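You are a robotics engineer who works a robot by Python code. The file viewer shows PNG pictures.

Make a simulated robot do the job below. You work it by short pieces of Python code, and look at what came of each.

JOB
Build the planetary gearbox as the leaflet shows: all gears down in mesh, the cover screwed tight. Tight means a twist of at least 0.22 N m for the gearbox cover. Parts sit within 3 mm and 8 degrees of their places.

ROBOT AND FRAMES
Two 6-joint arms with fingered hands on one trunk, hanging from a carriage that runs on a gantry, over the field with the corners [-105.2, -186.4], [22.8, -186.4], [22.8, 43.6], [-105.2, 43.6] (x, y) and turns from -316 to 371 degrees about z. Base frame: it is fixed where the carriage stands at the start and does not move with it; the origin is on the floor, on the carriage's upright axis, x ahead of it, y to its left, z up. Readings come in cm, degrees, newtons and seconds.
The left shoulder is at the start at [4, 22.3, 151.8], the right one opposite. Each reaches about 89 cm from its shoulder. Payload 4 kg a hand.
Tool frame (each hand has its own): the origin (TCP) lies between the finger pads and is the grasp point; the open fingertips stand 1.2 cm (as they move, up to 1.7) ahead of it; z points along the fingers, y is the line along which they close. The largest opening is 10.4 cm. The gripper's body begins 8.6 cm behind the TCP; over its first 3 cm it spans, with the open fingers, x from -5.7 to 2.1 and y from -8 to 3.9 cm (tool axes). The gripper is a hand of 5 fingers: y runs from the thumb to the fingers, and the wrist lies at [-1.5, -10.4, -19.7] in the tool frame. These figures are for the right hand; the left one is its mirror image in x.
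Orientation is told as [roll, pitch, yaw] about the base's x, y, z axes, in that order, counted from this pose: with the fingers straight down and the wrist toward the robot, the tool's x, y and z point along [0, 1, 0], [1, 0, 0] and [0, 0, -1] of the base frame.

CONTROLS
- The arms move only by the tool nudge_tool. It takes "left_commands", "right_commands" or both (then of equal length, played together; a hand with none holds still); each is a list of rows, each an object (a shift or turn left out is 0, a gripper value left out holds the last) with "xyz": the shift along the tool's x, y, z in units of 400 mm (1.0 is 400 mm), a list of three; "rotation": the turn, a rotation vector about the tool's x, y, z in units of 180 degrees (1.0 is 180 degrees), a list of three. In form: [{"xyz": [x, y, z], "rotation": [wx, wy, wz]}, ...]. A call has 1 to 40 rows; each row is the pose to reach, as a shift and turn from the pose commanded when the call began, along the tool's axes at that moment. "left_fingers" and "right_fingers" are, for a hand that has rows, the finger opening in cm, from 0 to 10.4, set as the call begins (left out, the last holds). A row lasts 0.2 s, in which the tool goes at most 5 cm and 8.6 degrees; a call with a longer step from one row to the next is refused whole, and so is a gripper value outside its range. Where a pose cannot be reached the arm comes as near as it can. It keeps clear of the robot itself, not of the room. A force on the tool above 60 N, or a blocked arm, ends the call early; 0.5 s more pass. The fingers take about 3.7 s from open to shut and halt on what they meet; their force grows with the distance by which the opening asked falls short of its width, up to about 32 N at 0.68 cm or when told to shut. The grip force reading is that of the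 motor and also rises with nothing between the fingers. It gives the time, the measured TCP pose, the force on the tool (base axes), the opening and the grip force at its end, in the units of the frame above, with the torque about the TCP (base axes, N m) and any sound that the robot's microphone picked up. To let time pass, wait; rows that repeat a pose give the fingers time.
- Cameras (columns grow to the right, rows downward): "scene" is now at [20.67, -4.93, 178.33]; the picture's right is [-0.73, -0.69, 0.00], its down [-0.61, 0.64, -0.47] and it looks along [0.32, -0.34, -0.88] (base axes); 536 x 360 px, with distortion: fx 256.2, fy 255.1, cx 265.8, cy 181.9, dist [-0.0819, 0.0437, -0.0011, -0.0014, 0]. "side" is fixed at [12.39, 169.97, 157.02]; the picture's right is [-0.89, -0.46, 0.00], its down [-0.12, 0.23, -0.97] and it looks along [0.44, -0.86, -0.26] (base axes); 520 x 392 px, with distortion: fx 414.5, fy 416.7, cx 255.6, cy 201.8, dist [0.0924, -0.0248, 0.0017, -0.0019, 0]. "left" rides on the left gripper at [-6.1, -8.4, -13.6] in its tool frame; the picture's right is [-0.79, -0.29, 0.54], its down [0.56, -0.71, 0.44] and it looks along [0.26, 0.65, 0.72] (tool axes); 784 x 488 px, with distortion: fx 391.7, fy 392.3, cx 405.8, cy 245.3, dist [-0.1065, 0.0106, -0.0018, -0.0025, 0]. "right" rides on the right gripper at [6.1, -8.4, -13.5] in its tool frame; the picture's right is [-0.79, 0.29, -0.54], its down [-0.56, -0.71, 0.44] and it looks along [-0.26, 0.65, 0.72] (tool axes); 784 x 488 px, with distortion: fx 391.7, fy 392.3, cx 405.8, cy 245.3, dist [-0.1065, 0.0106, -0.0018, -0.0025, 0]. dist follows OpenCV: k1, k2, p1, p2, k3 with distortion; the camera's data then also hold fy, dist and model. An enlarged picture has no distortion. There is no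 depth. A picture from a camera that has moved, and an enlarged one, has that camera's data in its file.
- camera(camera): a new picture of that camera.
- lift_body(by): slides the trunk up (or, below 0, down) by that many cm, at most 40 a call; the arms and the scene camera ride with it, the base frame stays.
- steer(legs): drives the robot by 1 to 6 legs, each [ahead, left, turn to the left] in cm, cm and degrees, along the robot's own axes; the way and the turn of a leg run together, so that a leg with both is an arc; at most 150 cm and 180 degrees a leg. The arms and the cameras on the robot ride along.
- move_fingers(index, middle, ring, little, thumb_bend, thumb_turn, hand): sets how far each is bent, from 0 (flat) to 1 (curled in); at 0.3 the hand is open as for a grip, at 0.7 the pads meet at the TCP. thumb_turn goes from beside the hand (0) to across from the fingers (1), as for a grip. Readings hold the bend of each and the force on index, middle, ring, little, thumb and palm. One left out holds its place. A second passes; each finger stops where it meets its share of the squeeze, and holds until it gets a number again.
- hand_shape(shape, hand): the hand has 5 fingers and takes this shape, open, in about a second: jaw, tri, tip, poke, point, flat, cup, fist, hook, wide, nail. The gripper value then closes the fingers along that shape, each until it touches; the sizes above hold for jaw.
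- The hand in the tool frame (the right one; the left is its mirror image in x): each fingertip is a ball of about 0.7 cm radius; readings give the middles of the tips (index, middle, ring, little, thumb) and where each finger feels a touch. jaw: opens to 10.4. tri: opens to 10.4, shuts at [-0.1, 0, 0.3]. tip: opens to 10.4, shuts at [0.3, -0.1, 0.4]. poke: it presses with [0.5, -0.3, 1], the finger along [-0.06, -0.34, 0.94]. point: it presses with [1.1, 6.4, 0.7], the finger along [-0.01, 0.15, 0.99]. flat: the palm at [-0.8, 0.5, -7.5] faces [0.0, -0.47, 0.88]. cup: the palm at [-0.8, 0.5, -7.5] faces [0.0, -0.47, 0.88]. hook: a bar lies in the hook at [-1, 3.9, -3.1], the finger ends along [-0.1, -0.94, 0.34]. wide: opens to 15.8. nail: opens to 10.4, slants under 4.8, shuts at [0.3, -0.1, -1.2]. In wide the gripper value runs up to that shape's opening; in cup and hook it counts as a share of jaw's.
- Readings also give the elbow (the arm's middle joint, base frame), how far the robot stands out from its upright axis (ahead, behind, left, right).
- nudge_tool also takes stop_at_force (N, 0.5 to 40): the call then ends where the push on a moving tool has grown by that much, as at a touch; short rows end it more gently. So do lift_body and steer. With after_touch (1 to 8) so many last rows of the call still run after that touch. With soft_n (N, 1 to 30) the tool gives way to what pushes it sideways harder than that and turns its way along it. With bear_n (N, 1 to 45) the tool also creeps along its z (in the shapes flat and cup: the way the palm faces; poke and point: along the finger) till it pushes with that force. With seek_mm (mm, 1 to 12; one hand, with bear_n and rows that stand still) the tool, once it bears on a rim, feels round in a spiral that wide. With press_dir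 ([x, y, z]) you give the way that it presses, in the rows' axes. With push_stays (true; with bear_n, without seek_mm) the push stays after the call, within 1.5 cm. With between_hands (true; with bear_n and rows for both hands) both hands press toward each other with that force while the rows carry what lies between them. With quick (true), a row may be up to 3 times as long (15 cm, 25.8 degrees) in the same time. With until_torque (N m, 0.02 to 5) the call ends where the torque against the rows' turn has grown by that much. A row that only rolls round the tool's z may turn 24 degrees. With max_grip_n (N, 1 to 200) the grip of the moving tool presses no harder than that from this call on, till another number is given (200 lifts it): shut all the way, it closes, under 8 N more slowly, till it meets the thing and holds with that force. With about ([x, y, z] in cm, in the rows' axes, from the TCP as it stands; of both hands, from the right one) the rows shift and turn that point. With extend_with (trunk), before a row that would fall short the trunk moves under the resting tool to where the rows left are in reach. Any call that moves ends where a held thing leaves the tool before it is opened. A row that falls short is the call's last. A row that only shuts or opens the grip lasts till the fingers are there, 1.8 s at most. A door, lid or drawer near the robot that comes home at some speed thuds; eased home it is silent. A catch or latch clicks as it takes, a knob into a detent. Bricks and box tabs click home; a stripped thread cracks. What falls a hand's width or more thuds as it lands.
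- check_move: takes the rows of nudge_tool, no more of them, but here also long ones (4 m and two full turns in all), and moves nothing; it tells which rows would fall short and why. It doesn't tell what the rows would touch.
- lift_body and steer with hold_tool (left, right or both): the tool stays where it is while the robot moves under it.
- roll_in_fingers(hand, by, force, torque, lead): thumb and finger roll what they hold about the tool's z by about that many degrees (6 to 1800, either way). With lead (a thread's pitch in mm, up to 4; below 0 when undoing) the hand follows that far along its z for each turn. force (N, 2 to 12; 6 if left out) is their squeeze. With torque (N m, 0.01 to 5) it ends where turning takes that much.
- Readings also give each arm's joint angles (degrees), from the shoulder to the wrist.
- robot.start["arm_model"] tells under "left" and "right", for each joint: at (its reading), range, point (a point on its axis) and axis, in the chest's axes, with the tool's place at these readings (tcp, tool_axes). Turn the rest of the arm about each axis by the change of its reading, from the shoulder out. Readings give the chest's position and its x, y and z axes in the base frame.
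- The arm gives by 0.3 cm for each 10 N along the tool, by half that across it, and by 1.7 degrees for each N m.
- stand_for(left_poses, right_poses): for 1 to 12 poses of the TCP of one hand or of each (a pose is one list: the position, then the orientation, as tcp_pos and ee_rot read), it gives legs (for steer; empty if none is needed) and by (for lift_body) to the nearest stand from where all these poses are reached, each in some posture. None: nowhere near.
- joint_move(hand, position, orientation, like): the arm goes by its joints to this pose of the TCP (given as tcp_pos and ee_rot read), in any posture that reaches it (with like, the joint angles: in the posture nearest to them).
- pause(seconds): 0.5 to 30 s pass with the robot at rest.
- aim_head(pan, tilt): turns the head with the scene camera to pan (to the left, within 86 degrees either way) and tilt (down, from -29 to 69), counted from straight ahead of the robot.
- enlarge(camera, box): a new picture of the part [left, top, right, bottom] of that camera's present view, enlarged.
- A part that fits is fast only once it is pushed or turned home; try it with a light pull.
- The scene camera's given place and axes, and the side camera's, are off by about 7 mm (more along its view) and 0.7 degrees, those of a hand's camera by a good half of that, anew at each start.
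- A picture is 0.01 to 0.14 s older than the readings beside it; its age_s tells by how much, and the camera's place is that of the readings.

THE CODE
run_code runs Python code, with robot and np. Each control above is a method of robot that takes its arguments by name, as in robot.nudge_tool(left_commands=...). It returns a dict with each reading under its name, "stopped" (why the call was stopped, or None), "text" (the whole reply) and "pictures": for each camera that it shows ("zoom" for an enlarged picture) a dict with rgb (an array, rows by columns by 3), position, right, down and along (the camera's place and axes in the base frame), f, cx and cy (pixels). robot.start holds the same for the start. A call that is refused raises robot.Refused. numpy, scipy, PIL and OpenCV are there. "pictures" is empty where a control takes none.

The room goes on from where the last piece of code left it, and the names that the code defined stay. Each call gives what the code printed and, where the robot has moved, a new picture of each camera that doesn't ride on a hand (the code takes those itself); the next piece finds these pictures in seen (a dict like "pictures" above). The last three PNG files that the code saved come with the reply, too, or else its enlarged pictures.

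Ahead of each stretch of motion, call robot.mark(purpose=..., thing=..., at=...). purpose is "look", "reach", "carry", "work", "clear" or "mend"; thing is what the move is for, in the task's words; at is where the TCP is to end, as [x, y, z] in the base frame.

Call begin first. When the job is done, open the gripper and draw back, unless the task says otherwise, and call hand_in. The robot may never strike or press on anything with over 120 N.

Request:
begin()

```text
The code runs in /workdir/runs/start0.
time_s: 0.0
left_tcp_pos: [62.18, -2.51, 98.15]
left_ee_rot: [-0.1, 0.0, 0.0]
left_wrist_force: [-0.1, 0.2, -0.6]
left_torque: [0.0, -0.03, 0.03]
left_finger_gap: 10.33
left_grasp_force: 0.0
left_shape: jaw
left_bend: [0.3, 0.3, 0.3, 0.3, 0.3, 0.98]
left_finger forces: [0.1, 0.1, 0.0, 0.0, 0.1, 0.0]
left_fingertips: [[-1.1, 5.8, 0.32], [1.11, 5.93, 0.4], [3.04, 5.95, 0.0], [5.46, 5.47, -1.89], [0.04, -5.89, 0.15]]
left_joint angles: [31.0, -17.8, 0.0, 50.8, 155.6, 47.2, -164.8]
left_elbow: [23.5, 11.64, 124.99]
right_tcp_pos: [32.19, -40.93, 107.38]
right_ee_rot: [0.0, 0.1, 0.0]
right_wrist_force: [0.1, -0.3, 0.3]
right_torque: [0.0, 0.0, -0.03]
right_finger_gap: 10.37
right_grasp_force: 0.1
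right_shape: jaw
right_bend: [0.3, 0.3, 0.3, 0.3, 0.3, 0.98]
right_finger forces: [0.0, 0.0, 0.1, 0.0, 0.0, 0.0]
right_fingertips: [[1.16, 5.83, 0.3], [-1.06, 5.93, 0.43], [-3.17, 5.93, -0.01], [-5.54, 5.53, -1.79], [0.02, -5.9, 0.33]]
right_joint angles: [-49.1, 64.4, 0.0, 125.6, 5.8, -37.4, 59.7]
right_elbow: [-5.05, -53.59, 139.76]
trunk travel left (down, up): [-69.1, 10.9]
robot x, y, heading: [-0.01, -0.1, -0.1]
stands out: [69.8, 12.6, 29.3, 61.4]
chest position: [0.01, -0.08, 151.81]
chest axes: [[1.0, 0.0, 0.0], [0.0, 1.0, 0.0], [0.0, 0.0, 1.0]]
head pan, tilt: [-46.5, 62.2]
at 0 s; pictures: scene, side
```

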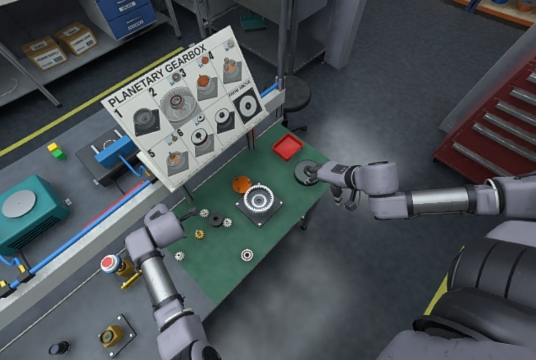

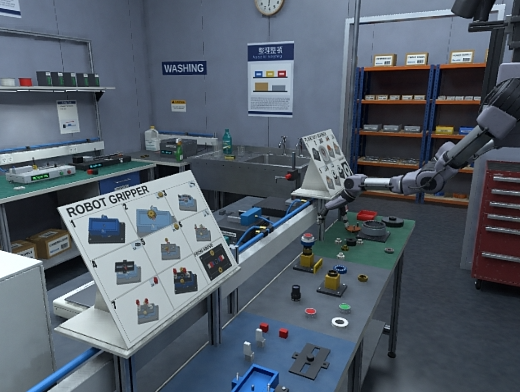

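```python
from PIL import Image
import cv2
def sv(p,n,scale=1):
    im=Image.fromarray(p['rgb'] if isinstance(p,dict) else p)
    if scale!=1: im=im.resize((int(im.width*scale),int(im.height*scale)),Image.LANCZOS)
    im.save(n+'.png')
r=robot.enlarge(camera='scene',box=[95,20,275,195]);sv(r['pictures']['zoom'],'a')
print(r['text']); print({k:(v if k!='rgb' else v.shape) for k,v in r['pictures']['zoom'].items()})
r=robot.enlarge(camera='scene',box=[160,120,340,280]);sv(r['pictures']['zoom'],'b')
print(robot.start.keys()); print(robot.start['arm_model'])
```

```text
1.96 times; it has an f, cx and cy of its own
{'position': array([ 20.67,  -4.93, 178.33]), 'right': array([-0.7258, -0.6879,  0.    ]), 'down': array([-0.6083,  0.6418, -0.4669]), 'along': array([ 0.3212, -0.3389, -0.8843]), 'f': 503.2, 'cx': 432.0, 'cy': 330.4, 'age_s': 0.043, 'rgb': (357, 536, 3)}
dict_keys(['stopped', 'text', 'time_s', 'left_tcp_pos', 'left_ee_rot', 'left_wrist_force', 'left_torque', 'left_finger_gap', 'left_grasp_force', 'left_shape', 'left_bend', 'left_finger forces', 'left_fingertips', 'left_joint angles', 'left_elbow', 'right_tcp_pos', 'right_ee_rot', 'right_wrist_force', 'right_torque', 'right_finger_gap', 'right_grasp_force', 'right_shape', 'right_bend', 'right_finger forces', 'right_fingertips', 'right_joint angles', 'right_elbow', 'trunk travel left (down, up)', 'robot x, y, heading', 'stands out', 'chest position', 'chest axes', 'head pan, tilt', 'pictures', 'arm_model'])
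{'left': {'at': [31.01, -17.76, 0.0, 50.82, 155.58, 47.22, -164.76], 'range': [[-66.0, 170.0], [-23.0, 147.0], [0.0, 0.0], [2.0, 144.0], [-164.0, 164.0], [-115.0, 115.0], [-172.0, 172.0]], 'point': [[4.0, 15.24, 0.0], [4.0, 22.3, 0.0], [9.07, 19.15, -8.42], [23.48, 11.8, -26.53], [32.62, 9.18, -30.58], [51.77, -0.9, -34.0], [55.08, -0.9, -38.4]], 'axis': [[0.0, -1.0, 0.0], [0.8571, 0.0, 0.5152], [0.0, 0.0, 0.0], [-0.1572, -0.9523, 0.2615], [-0.9744, 0.1927, 0.1162], [0.2097, 0.9649, 0.1581], [-0.6018, 0.0, 0.7986]], 'slides': [False, False, False, False, False, False, False], 'tcp': [62.22, -2.4, -53.73], 'tool_axes': [[-0.0003, 1.0, -0.0002], [1.0, 0.0003, 0.0], [0.0, -0.0002, -1.0]]}, 'right': {'at': [-49.08, 64.39, 0.0, 125.61, 5.82, -37.43, 59.71], 'range': [[-66.0, 170.0], [-23.0, 147.0], [0.0, 0.0], [2.0, 144.0], [-164.0, 164.0], [-115.0, 115.0], [-172.0, 172.0]], 'point': [[4.0, -15.23, 0.0], [4.0, -22.3, 0.0], [0.63, -31.61, -2.92], [-5.26, -53.33, -12.03], [2.24, -50.36, -18.5], [21.73, -42.49, -24.69], [25.04, -42.49, -29.08]], 'axis': [[0.0, -1.0, 0.0], [-0.655, 0.0, 0.7556], [0.0, 0.0, 0.0], [0.6814, -0.4323, 0.5906], [0.7227, 0.525, -0.4495], [0.6896, -0.5044, 0.5196], [0.6019, 0.0003, -0.7985]], 'slides': [False, False, False, False, False, False, False], 'tcp': [32.18, -40.98, -44.41], 'tool_axes': [[-0.0002, 1.0, 0.0003], [1.0, 0.0002, 0.0002], [0.0002, 0.0003, -1.0]]}}
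at 0 s; pictures: a.png, b.png
```

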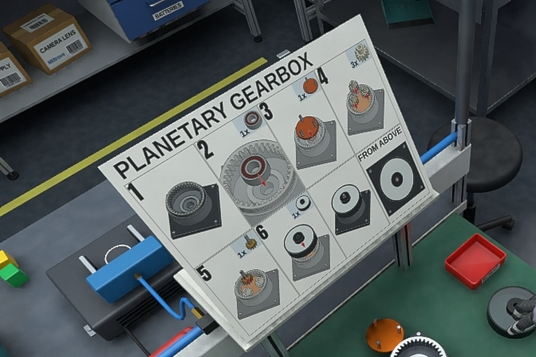

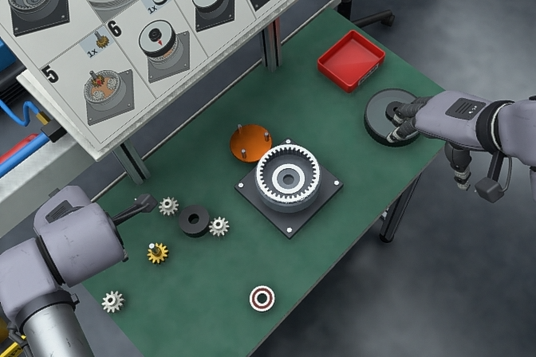

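```python
def Z(cam,box,n=None,scale=2):
    p=robot.enlarge(camera=cam,box=box)['pictures']['zoom']
    if n: sv(p,n,scale)
    return p
Z('scene',[120,70,210,145],'a');Z('scene',[180,35,270,100],'b');Z('scene',[150,105,250,180],'c')
```

```text
at 0 s; pictures: a.png, b.png, c.png
```

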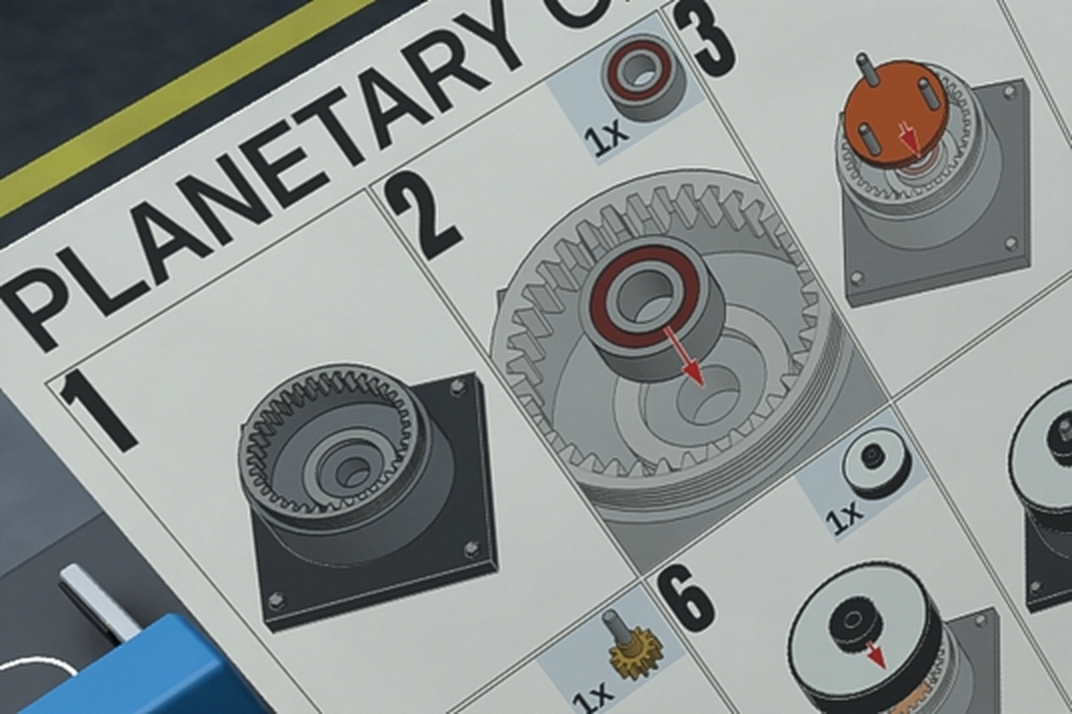

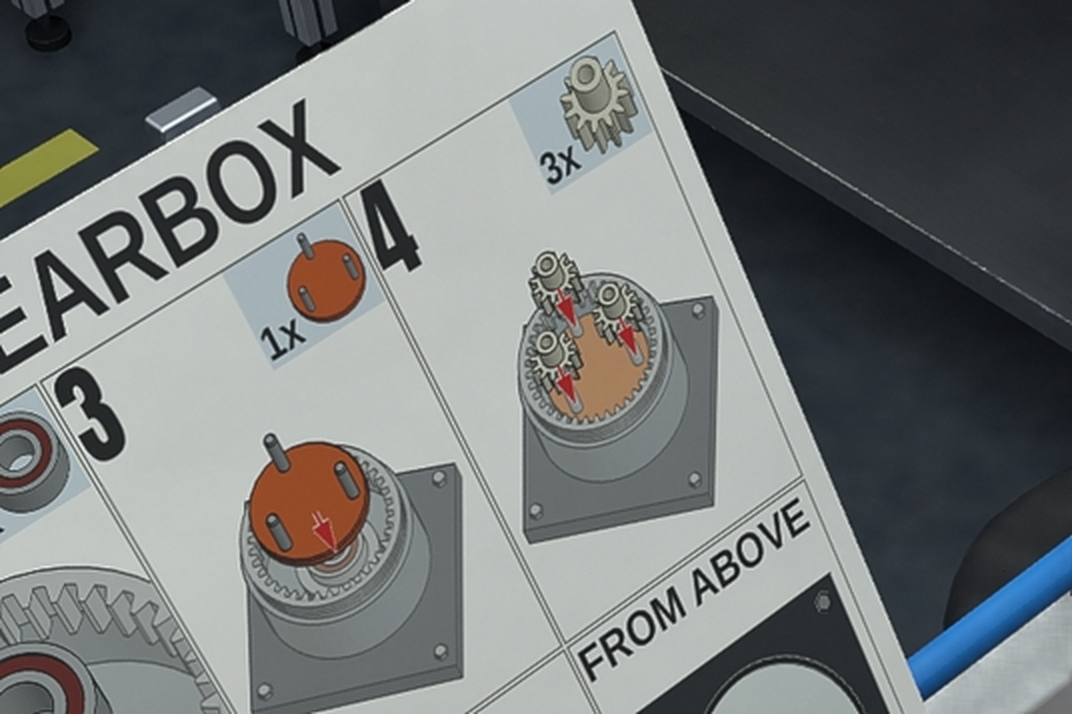

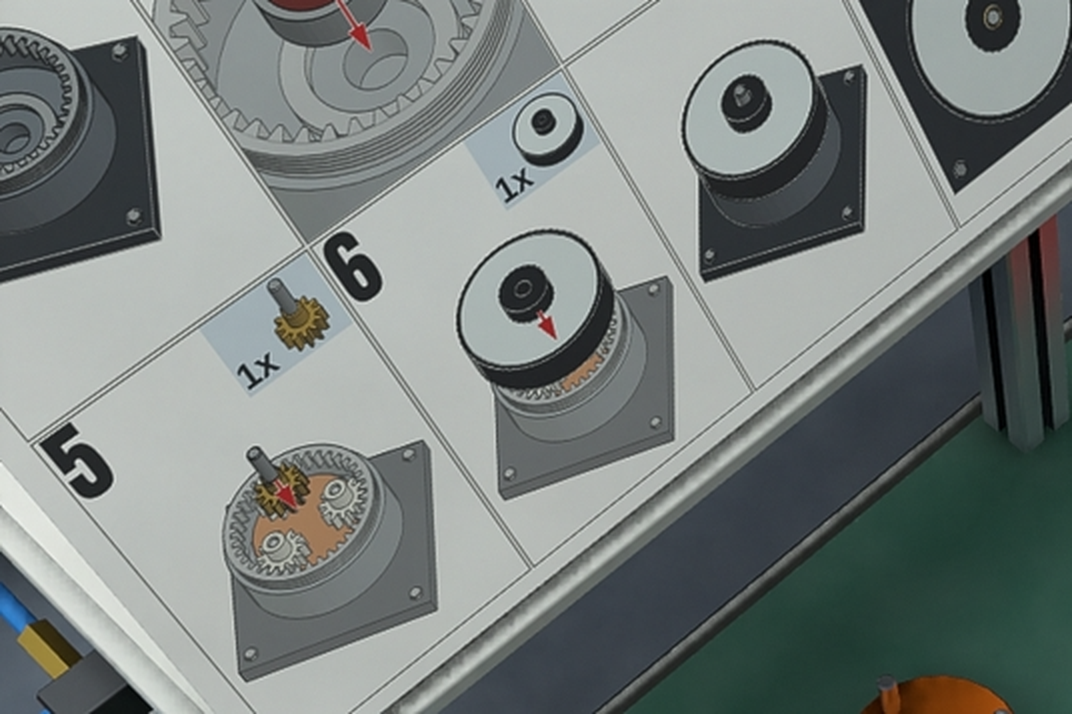

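```python
za=Z('scene',[220,170,304,226],'a');zb=Z('scene',[165,205,255,265],'b');zc=Z('scene',[260,130,344,186],'c')
```

```text
at 0 s; pictures: a.png, b.png, c.png
```

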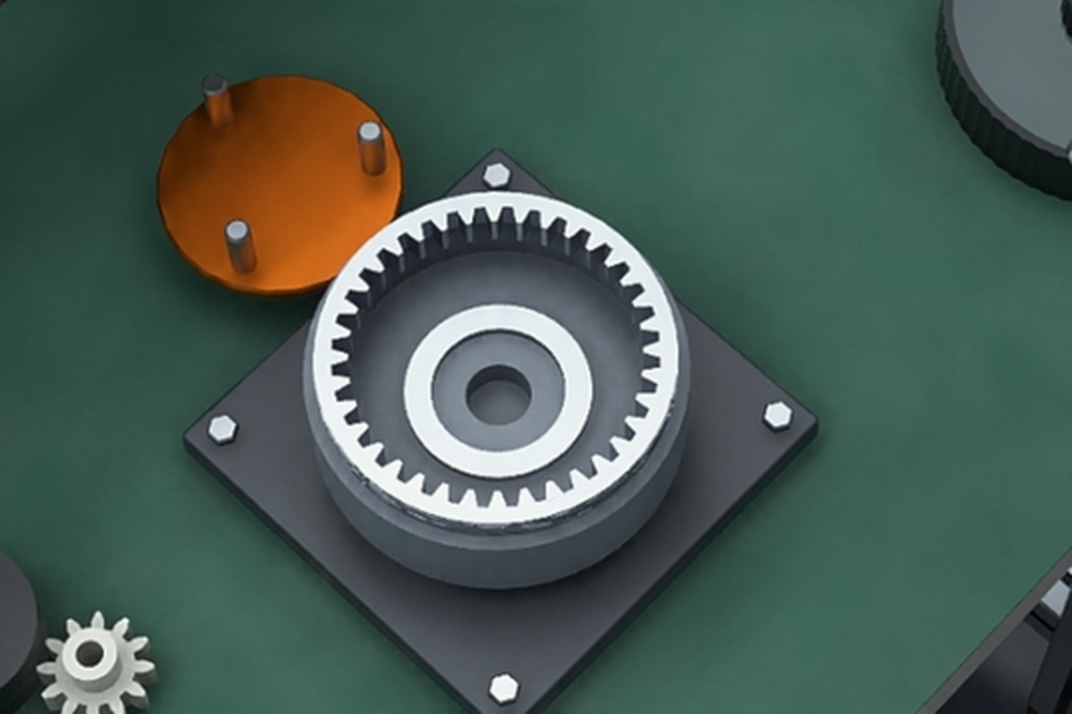

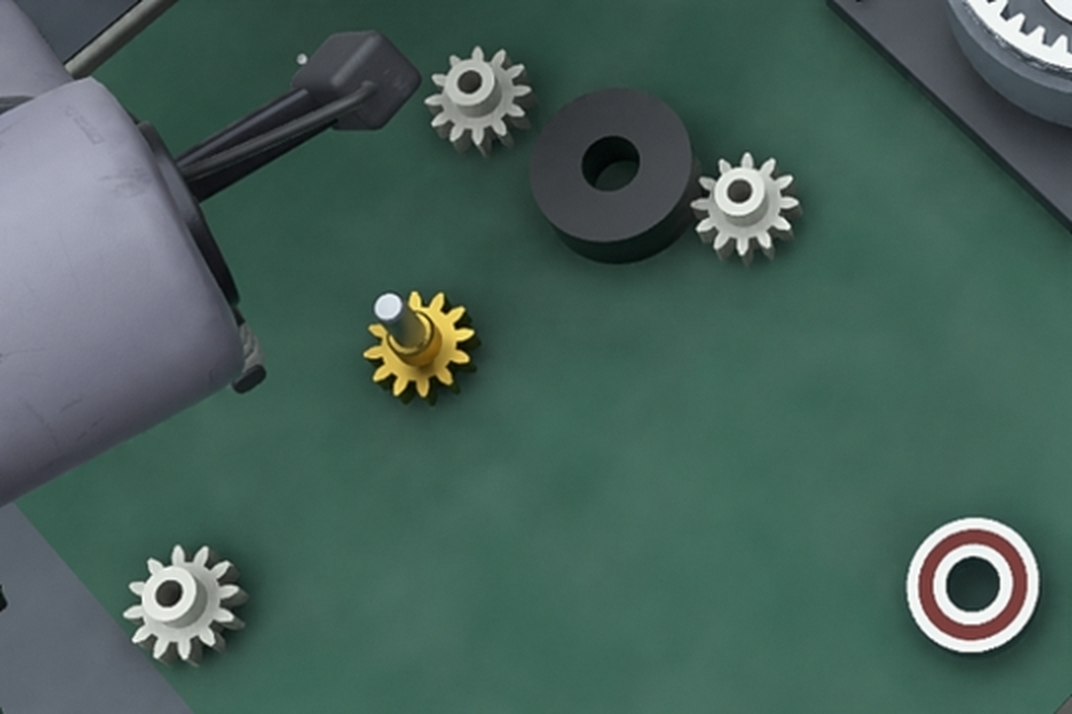

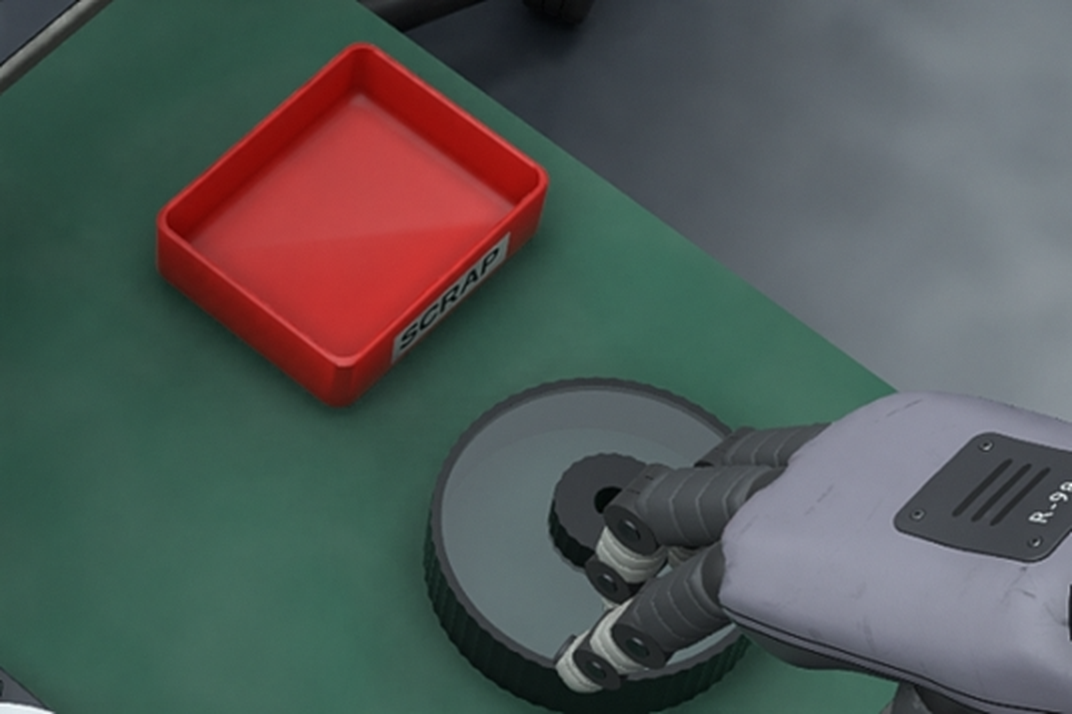

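```python
L0=robot.camera(camera='left')['pictures']['left'];R0=robot.camera(camera='right')['pictures']['right']
sv(L0,'a',1.5);sv(R0,'b',1.5)
s0=Z('side',[320,195,420,270],'c')
for p in (L0,R0,s0): print({k:(v if k!='rgb' else v.shape) for k,v in p.items()})
```

```text
{'position': array([ 53.93,  -8.46, 111.67]), 'right': array([-0.2883, -0.7889, -0.5426]), 'down': array([-0.7057,  0.5581, -0.4365]), 'along': array([ 0.6472,  0.2571, -0.7176]), 'f': 391.7, 'cx': 405.8, 'cy': 245.3, 'fy': 392.3, 'dist': array([-0.1065,  0.0106, -0.0018, -0.0025,  0.    ]), 'model': 'radial', 'age_s': 0.038, 'rgb': (488, 784, 3)}
{'position': array([ 23.82, -34.76, 120.93]), 'right': array([ 0.2891, -0.7892,  0.5417]), 'down': array([-0.7058, -0.5581, -0.4365]), 'along': array([ 0.6468, -0.2561, -0.7184]), 'f': 391.7, 'cx': 405.8, 'cy': 245.3, 'fy': 392.3, 'dist': array([-0.1065,  0.0106, -0.0018, -0.0025,  0.    ]), 'model': 'radial', 'age_s': 0.039, 'rgb': (488, 784, 3)}
{'position': array([ 12.39, 169.97, 157.02]), 'right': array([-0.888 , -0.4597,  0.    ]), 'down': array([-0.1193,  0.2304, -0.9658]), 'along': array([ 0.444 , -0.8576, -0.2594]), 'f': 2185.4, 'cx': -337.5, 'cy': 35.9, 'age_s': 0.026, 'rgb': (392, 520, 3)}
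at 0 s; pictures: a.png, b.png, c.png
```

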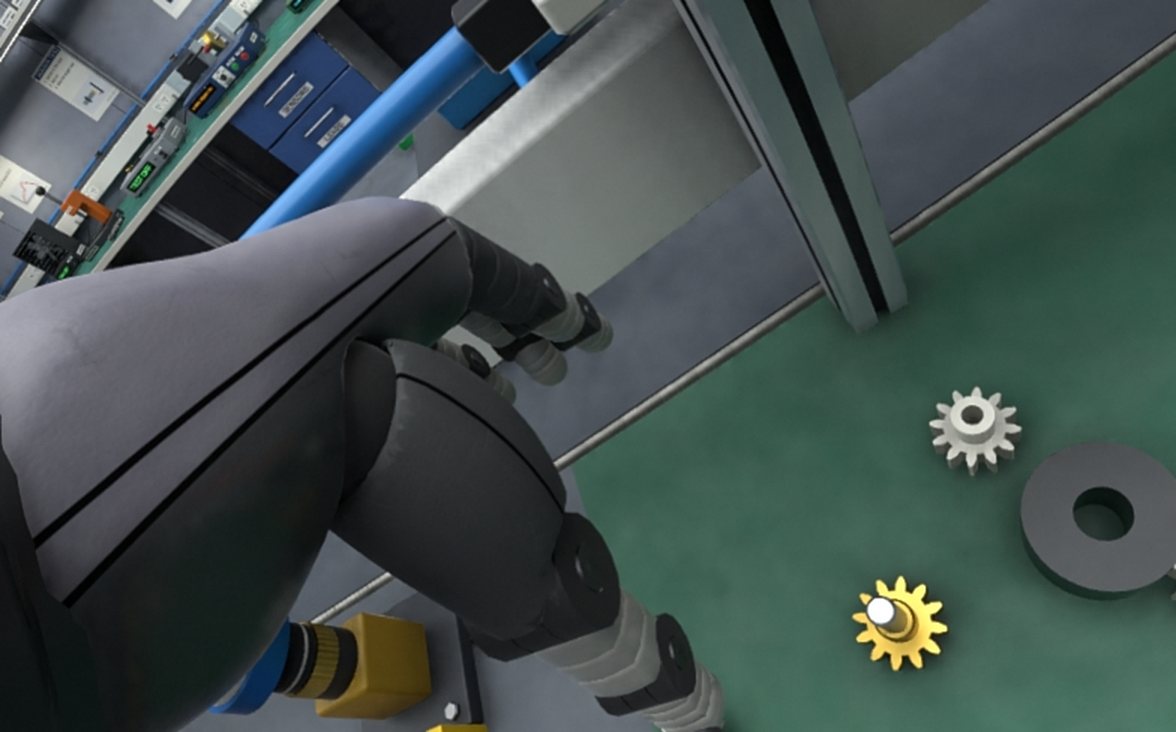

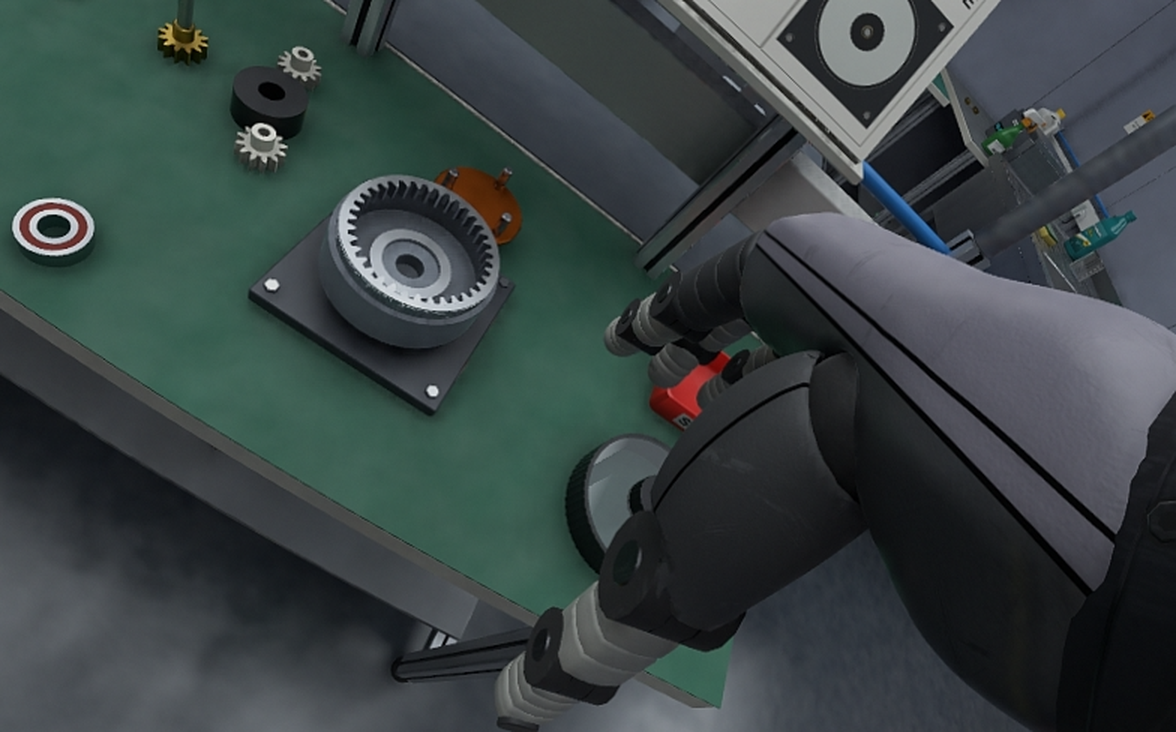

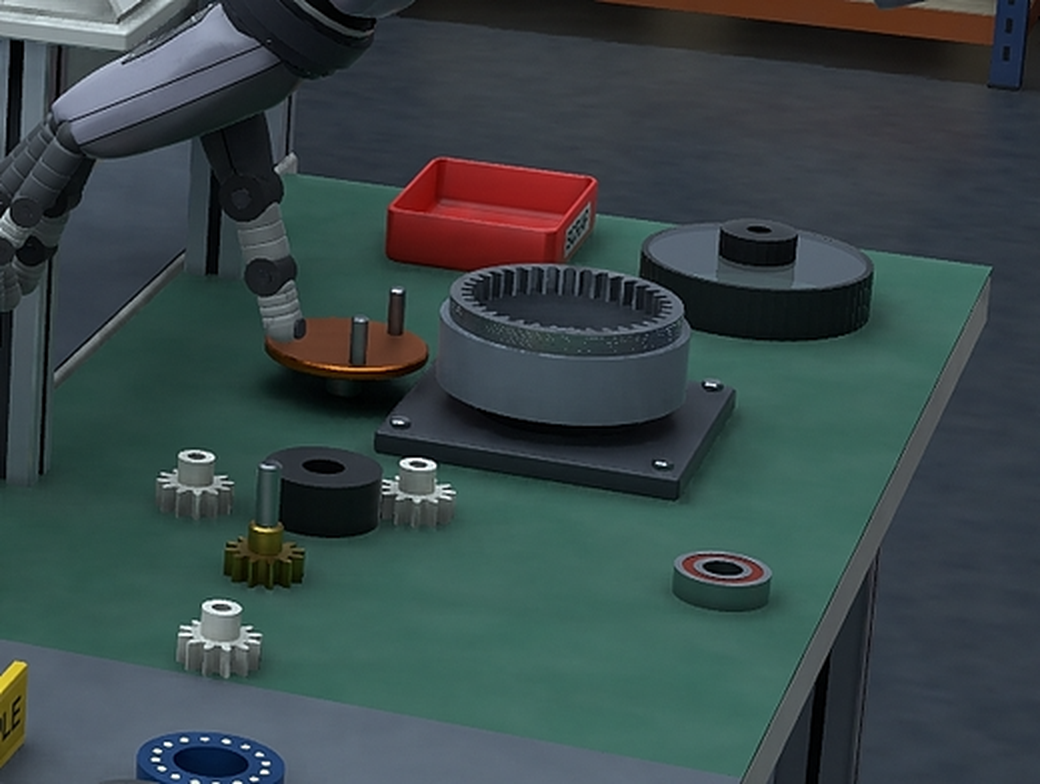

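```python
from scipy.spatial.transform import Rotation as Rot
from scipy.optimize import least_squares
P={}
def Z(cam,box,key=None,n=None,scale=2):
    p=robot.enlarge(camera=cam,box=[int(round(b)) for b in box])['pictures']['zoom']
    p['cam']=cam
    if key: P[key]=p
    if n: sv(p,n,scale)
    return p
def axes(p):
    M=np.array([p['right'],p['down'],p['along']],float)
    U,S,V=np.linalg.svd(M); return U@V
def proj(p,X):
    X=np.atleast_2d(X).astype(float)
    c=(X-p['position'])@axes(p).T
    x=c[:,0]/c[:,2];y=c[:,1]/c[:,2]
    if 'dist' in p:
        k1,k2,p1,p2,k3=p['dist'];r2=x*x+y*y;f=1+k1*r2+k2*r2*r2+k3*r2**3
        x,y=x*f+2*p1*x*y+p2*(r2+2*x*x),y*f+p1*(r2+2*y*y)+2*p2*x*y
    return np.c_[p['f']*x+p['cx'],p.get('fy',p['f'])*y+p['cy']]
def ray(p,uv):
    uv=np.array(uv,float)
    if 'dist' in p:
        K=np.array([[p['f'],0,p['cx']],[0,p.get('fy',p['f']),p['cy']],[0,0,1]])
        x,y=cv2.undistortPoints(uv.reshape(1,1,2),K,np.array(p['dist']))[0,0]
    else: x=(uv[0]-p['cx'])/p['f'];y=(uv[1]-p['cy'])/p.get('fy',p['f'])
    d=np.array([x,y,1])@axes(p);return d/np.linalg.norm(d)
def onz(p,uv,z):
    d=ray(p,uv);return p['position']+d*(z-p['position'][2])/d[2]
def tri(obs):
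    A=np.zeros((3,3));b=np.zeros(3)
    for p,uv in obs:
        d=ray(p,uv);M=np.eye(3)-np.outer(d,d);A+=M;b+=M@p['position']
    X=np.linalg.solve(A,b)
    return X,[round(float(np.linalg.norm(np.cross(ray(p,uv),X-p['position']))),2) for p,uv in obs]
za['cam']=zb['cam']=zc['cam']='scene';s0['cam']='side';L0['cam']='left';R0['cam']='right'
P.update(za=za,zb=zb,zc=zc,s0=s0,L0=L0,R0=R0)
Z('right',[150,100,400,290],'r1','a',1.5);Z('right',[0,0,270,190],'r2','b',1.5);Z('left',[500,240,784,470],'l1','c',1.5)
```

```text
at 0 s; pictures: a.png, b.png, c.png
```

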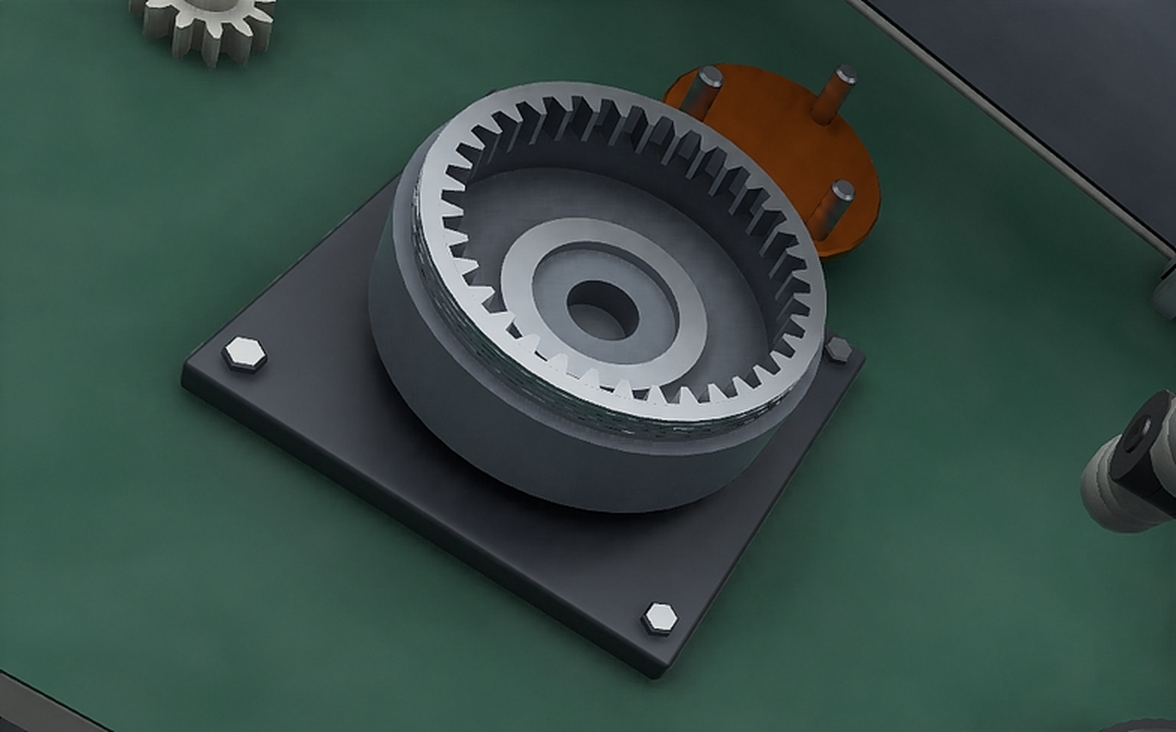

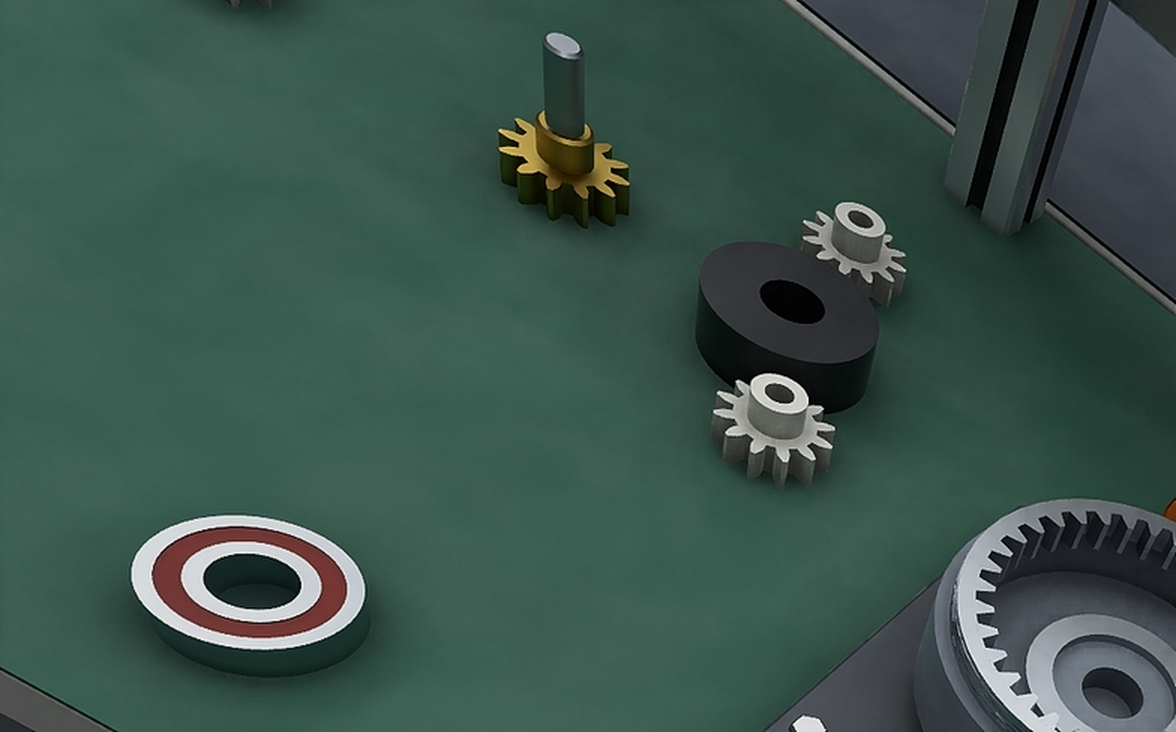

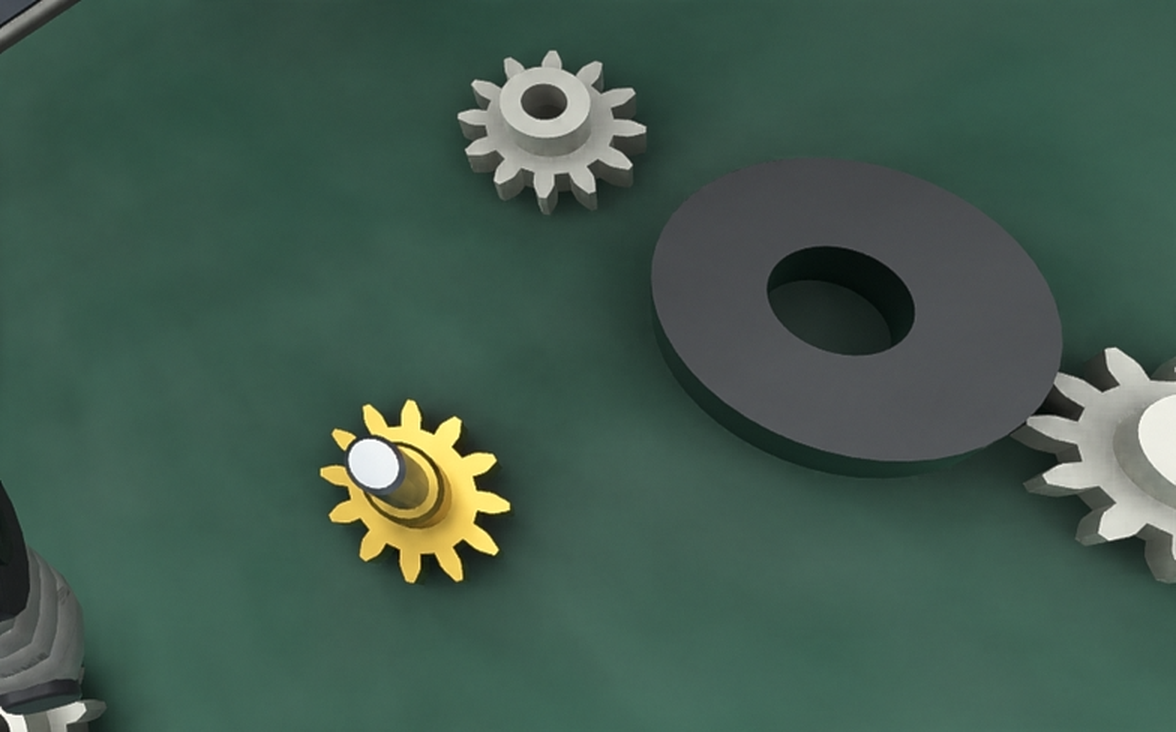

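```python
SC={'za':2,'zb':2,'zc':2,'s0':2,'r1':1.5,'r2':1.5,'l1':1.5,'L0':1.5,'R0':1.5}
def ud(k,u,v): s=SC[k];return ((u+.5)/s-.5,(v+.5)/s-.5)
OB={
'sunTop':[('zb',388.5,307),('r2',563,44),('l1',373,463),('s0',268,465)],
'p1Top':[('zb',469.5,82),('r2',860,218.5),('l1',544,101),('s0',196,455)],
'p2Top':[('zb',739,191),('r2',779.5,393),('s0',418,463.5)],
'p3Top':[('zb',168.5,593.5),('s0',221,607)],
'ringTop':[('zb',610.5,163.5),('r2',793,301),('l1',841,300),('s0',323,466)],
'brgTop':[('zb',973,584.5),('r2',252,581),('s0',722,568)],
'boltFL':[('za',503.5,687),('r1',244,352),('s0',661,463)],
'boltFR':[('za',777.5,414),('r1',660,617),('s0',712,383)],
'boltBL':[('za',222,428.5),('s0',400,421)],
'boltBR':[('za',496.5,174),('r1',839,348)],
'pinA':[('za',237,230.5),('r1',711,76),('s0',359,318)],
'pinB':[('za',370,131),('r1',843,189.5),('s0',397,290)],
'pinC':[('za',214,83),('r1',847,73)],
'hTop':[('za',495,357),('r1',623,250),('s0',567,298)],
'seat':[('za',498,390),('r1',604,304)],
'cover':[('zc',610,500),('s0',759,229)],
}
X={}
for k,o in OB.items():
    X[k],e=tri([(P[a],ud(a,u,v)) for a,u,v in o]);print(k,X[k].round(2),e)
```

```text
sunTop [57.28 -6.94 91.01] [0.87, 0.51, 0.56, 1.0]
p1Top [ 62.24 -13.5   88.35] [0.88, 0.56, 0.64, 1.12]
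p2Top [ 53.   -17.34  88.55] [0.64, 0.48, 1.06]
p3Top [56.38  2.76 88.39] [0.85, 0.85]
ringTop [ 56.87 -14.82  88.33] [0.9, 0.49, 0.7, 1.05]
brgTop [ 39.16 -14.07  87.46] [0.71, 0.15, 0.85]
boltFL [ 43.76 -24.97  87.88] [0.68, 0.38, 0.95]
boltFR [ 43.62 -36.55  88.2 ] [0.75, 0.54, 0.97]
boltBL [ 55.88 -25.21  87.8 ] [0.85, 0.85]
boltBR [ 54.49 -36.52  88.48] [0.42, 0.42]
pinA [ 58.76 -28.95  90.95] [0.69, 0.76, 1.22]
pinB [ 58.21 -34.    91.01] [0.72, 0.82, 1.21]
pinC [ 62.04 -31.9   91.01] [0.41, 0.41]
hTop [ 49.44 -30.67  92.95] [0.62, 0.83, 1.2]
seat [ 48.64 -30.76  90.85] [0.25, 0.25]
cover [ 44.93 -54.25  90.95] [0.75, 0.75]
at 0 s; pictures: none, as the robot has not moved
```

```python
CAMS=['scene','side','left','right']
CAL={c:np.zeros(6) for c in CAMS}   # rot vec (rad, cam axes), shift (cm, cam axes)
def cor(p,cal=None,extra=None):
    c=(CAL if cal is None else cal)[p['cam']]
    A=axes(p);q=dict(p)
    q['position']=np.array(p['position'])+c[3:]@A
    A2=Rot.from_rotvec(c[:3]).as_matrix().T@A
    q['right'],q['down'],q['along']=A2
    return q
keys=[k for k in OB if k not in('hTop','seat')]
def res(x):
    cal={c:x[6*i:6*i+6] for i,c in enumerate(CAMS)}
    out=[]
    for c in CAMS:
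        s=1 if c in('scene','side') else .55
        out+=list(cal[c][:3]/np.radians(.5*s))+list(cal[c][3:]/(.5*s))
    Q={a:cor(P[a],cal) for a in SC}
    for j,k in enumerate(keys):
        Xk=x[24+3*j:27+3*j]
        for a,u,v in OB[k]: out+=list((proj(Q[a],Xk)[0]-ud(a,u,v))/.6)
    return np.array(out)
x0=np.r_[np.zeros(24),np.concatenate([X[k] for k in keys])]
s=least_squares(res,x0,loss='soft_l1')
for i,c in enumerate(CAMS): CAL[c]=s.x[6*i:6*i+6];print(c,np.degrees(CAL[c][:3]).round(2),CAL[c][3:].round(2))
for j,k in enumerate(keys): X[k]=s.x[24+3*j:27+3*j];print(k,X[k].round(2))
print((s.fun[24:]*.6).round(1))
def look(cam,Xc,size,key=None,n=None,scale=1.5,maxz=6.0):
    full=robot.camera(camera=cam)['pictures'][cam];full['cam']=cam;q=cor(full)
    uv=proj(q,Xc)[0];H,W=full['rgb'].shape[:2]
    dep=(np.array(Xc)-q['position'])@q['along']
    h=max(size/dep*q['f'],H/maxz);w=h*W/H
    l=np.clip(uv[0]-w/2,0,W-w);t=np.clip(uv[1]-h/2,0,H-h)
    p=Z(cam,[l,t,l+w,t+h],key,n,scale)
    if key: SC[key]=scale
    return p
look('side',[54,-31,90],5,'s1','a',2);look('right',[49,-30.7,91.5],10,'r3','b');look('right',[59,-31.7,90],7,'r4','c')
look('side',[50,-10,88],5,'s2');look('left',[57,-7,88.5],3,'l2');look('left',X['p1Top'],3,'l3');look('right',X['brgTop'],3,'r5');look('right',X['p2Top'],3,'r6');look('scene',X['cover'],3,'zd')
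```

```text
scene [-0.15 -0.47  0.26] [-0.55  0.09  0.36]
side [-0.54  0.    0.14] [ 0.06 -0.1  -0.03]
left [-0.01 -0.01 -0.05] [ 0.05 -0.    0.17]
right [ 0.03  0.19 -0.1 ] [ 0.11  0.06 -0.36]
sunTop [57.74 -6.33 89.98]
p1Top [ 62.81 -13.05  87.25]
p2Top [ 53.63 -16.61  87.22]
p3Top [56.77  3.81 87.27]
ringTop [ 57.33 -14.38  87.24]
brgTop [ 39.59 -13.16  86.  ]
boltFL [ 44.34 -24.38  86.26]
boltFR [ 44.29 -36.42  86.28]
boltBL [ 56.33 -24.41  86.28]
boltBR [ 56.31 -36.44  86.31]
pinA [ 59.48 -28.51  89.57]
pinB [ 58.96 -33.69  89.56]
pinC [ 63.69 -31.55  89.59]
cover [ 45.41 -53.94  88.92]
[-0.5  0.1  0.1  0.3 -0.   0.1  0.2 -0.6 -0.1 -0.   0.1 -0.2  0.1  0.1
 -0.2  0.2  0.3 -0.3 -0.2 -0.1 -0.2  0.1  0.2  0.2 -0.3 -0.1  0.3 -0.2
 -0.5  0.1 -0.1 -0.2  0.1 -0.1  0.  -0.2 -0.  -0.1  0.2  0.3 -0.3  0.5
  0.2  0.1  0.2 -0.2 -0.  -0.3 -0.2  0.1  0.  -0.   0.1  0.1 -0.2 -0.1
  0.  -0.  -0.   0.  -0.  -0.1  0.1 -0.2  0.4  0.5 -0.2  0.1  0.2  0.
  0.3  0.1 -0.   0.2  0.1 -0.   0.2  0.2 -0.5 -0.1]
at 0 s; pictures: a.png, b.png, c.png
```

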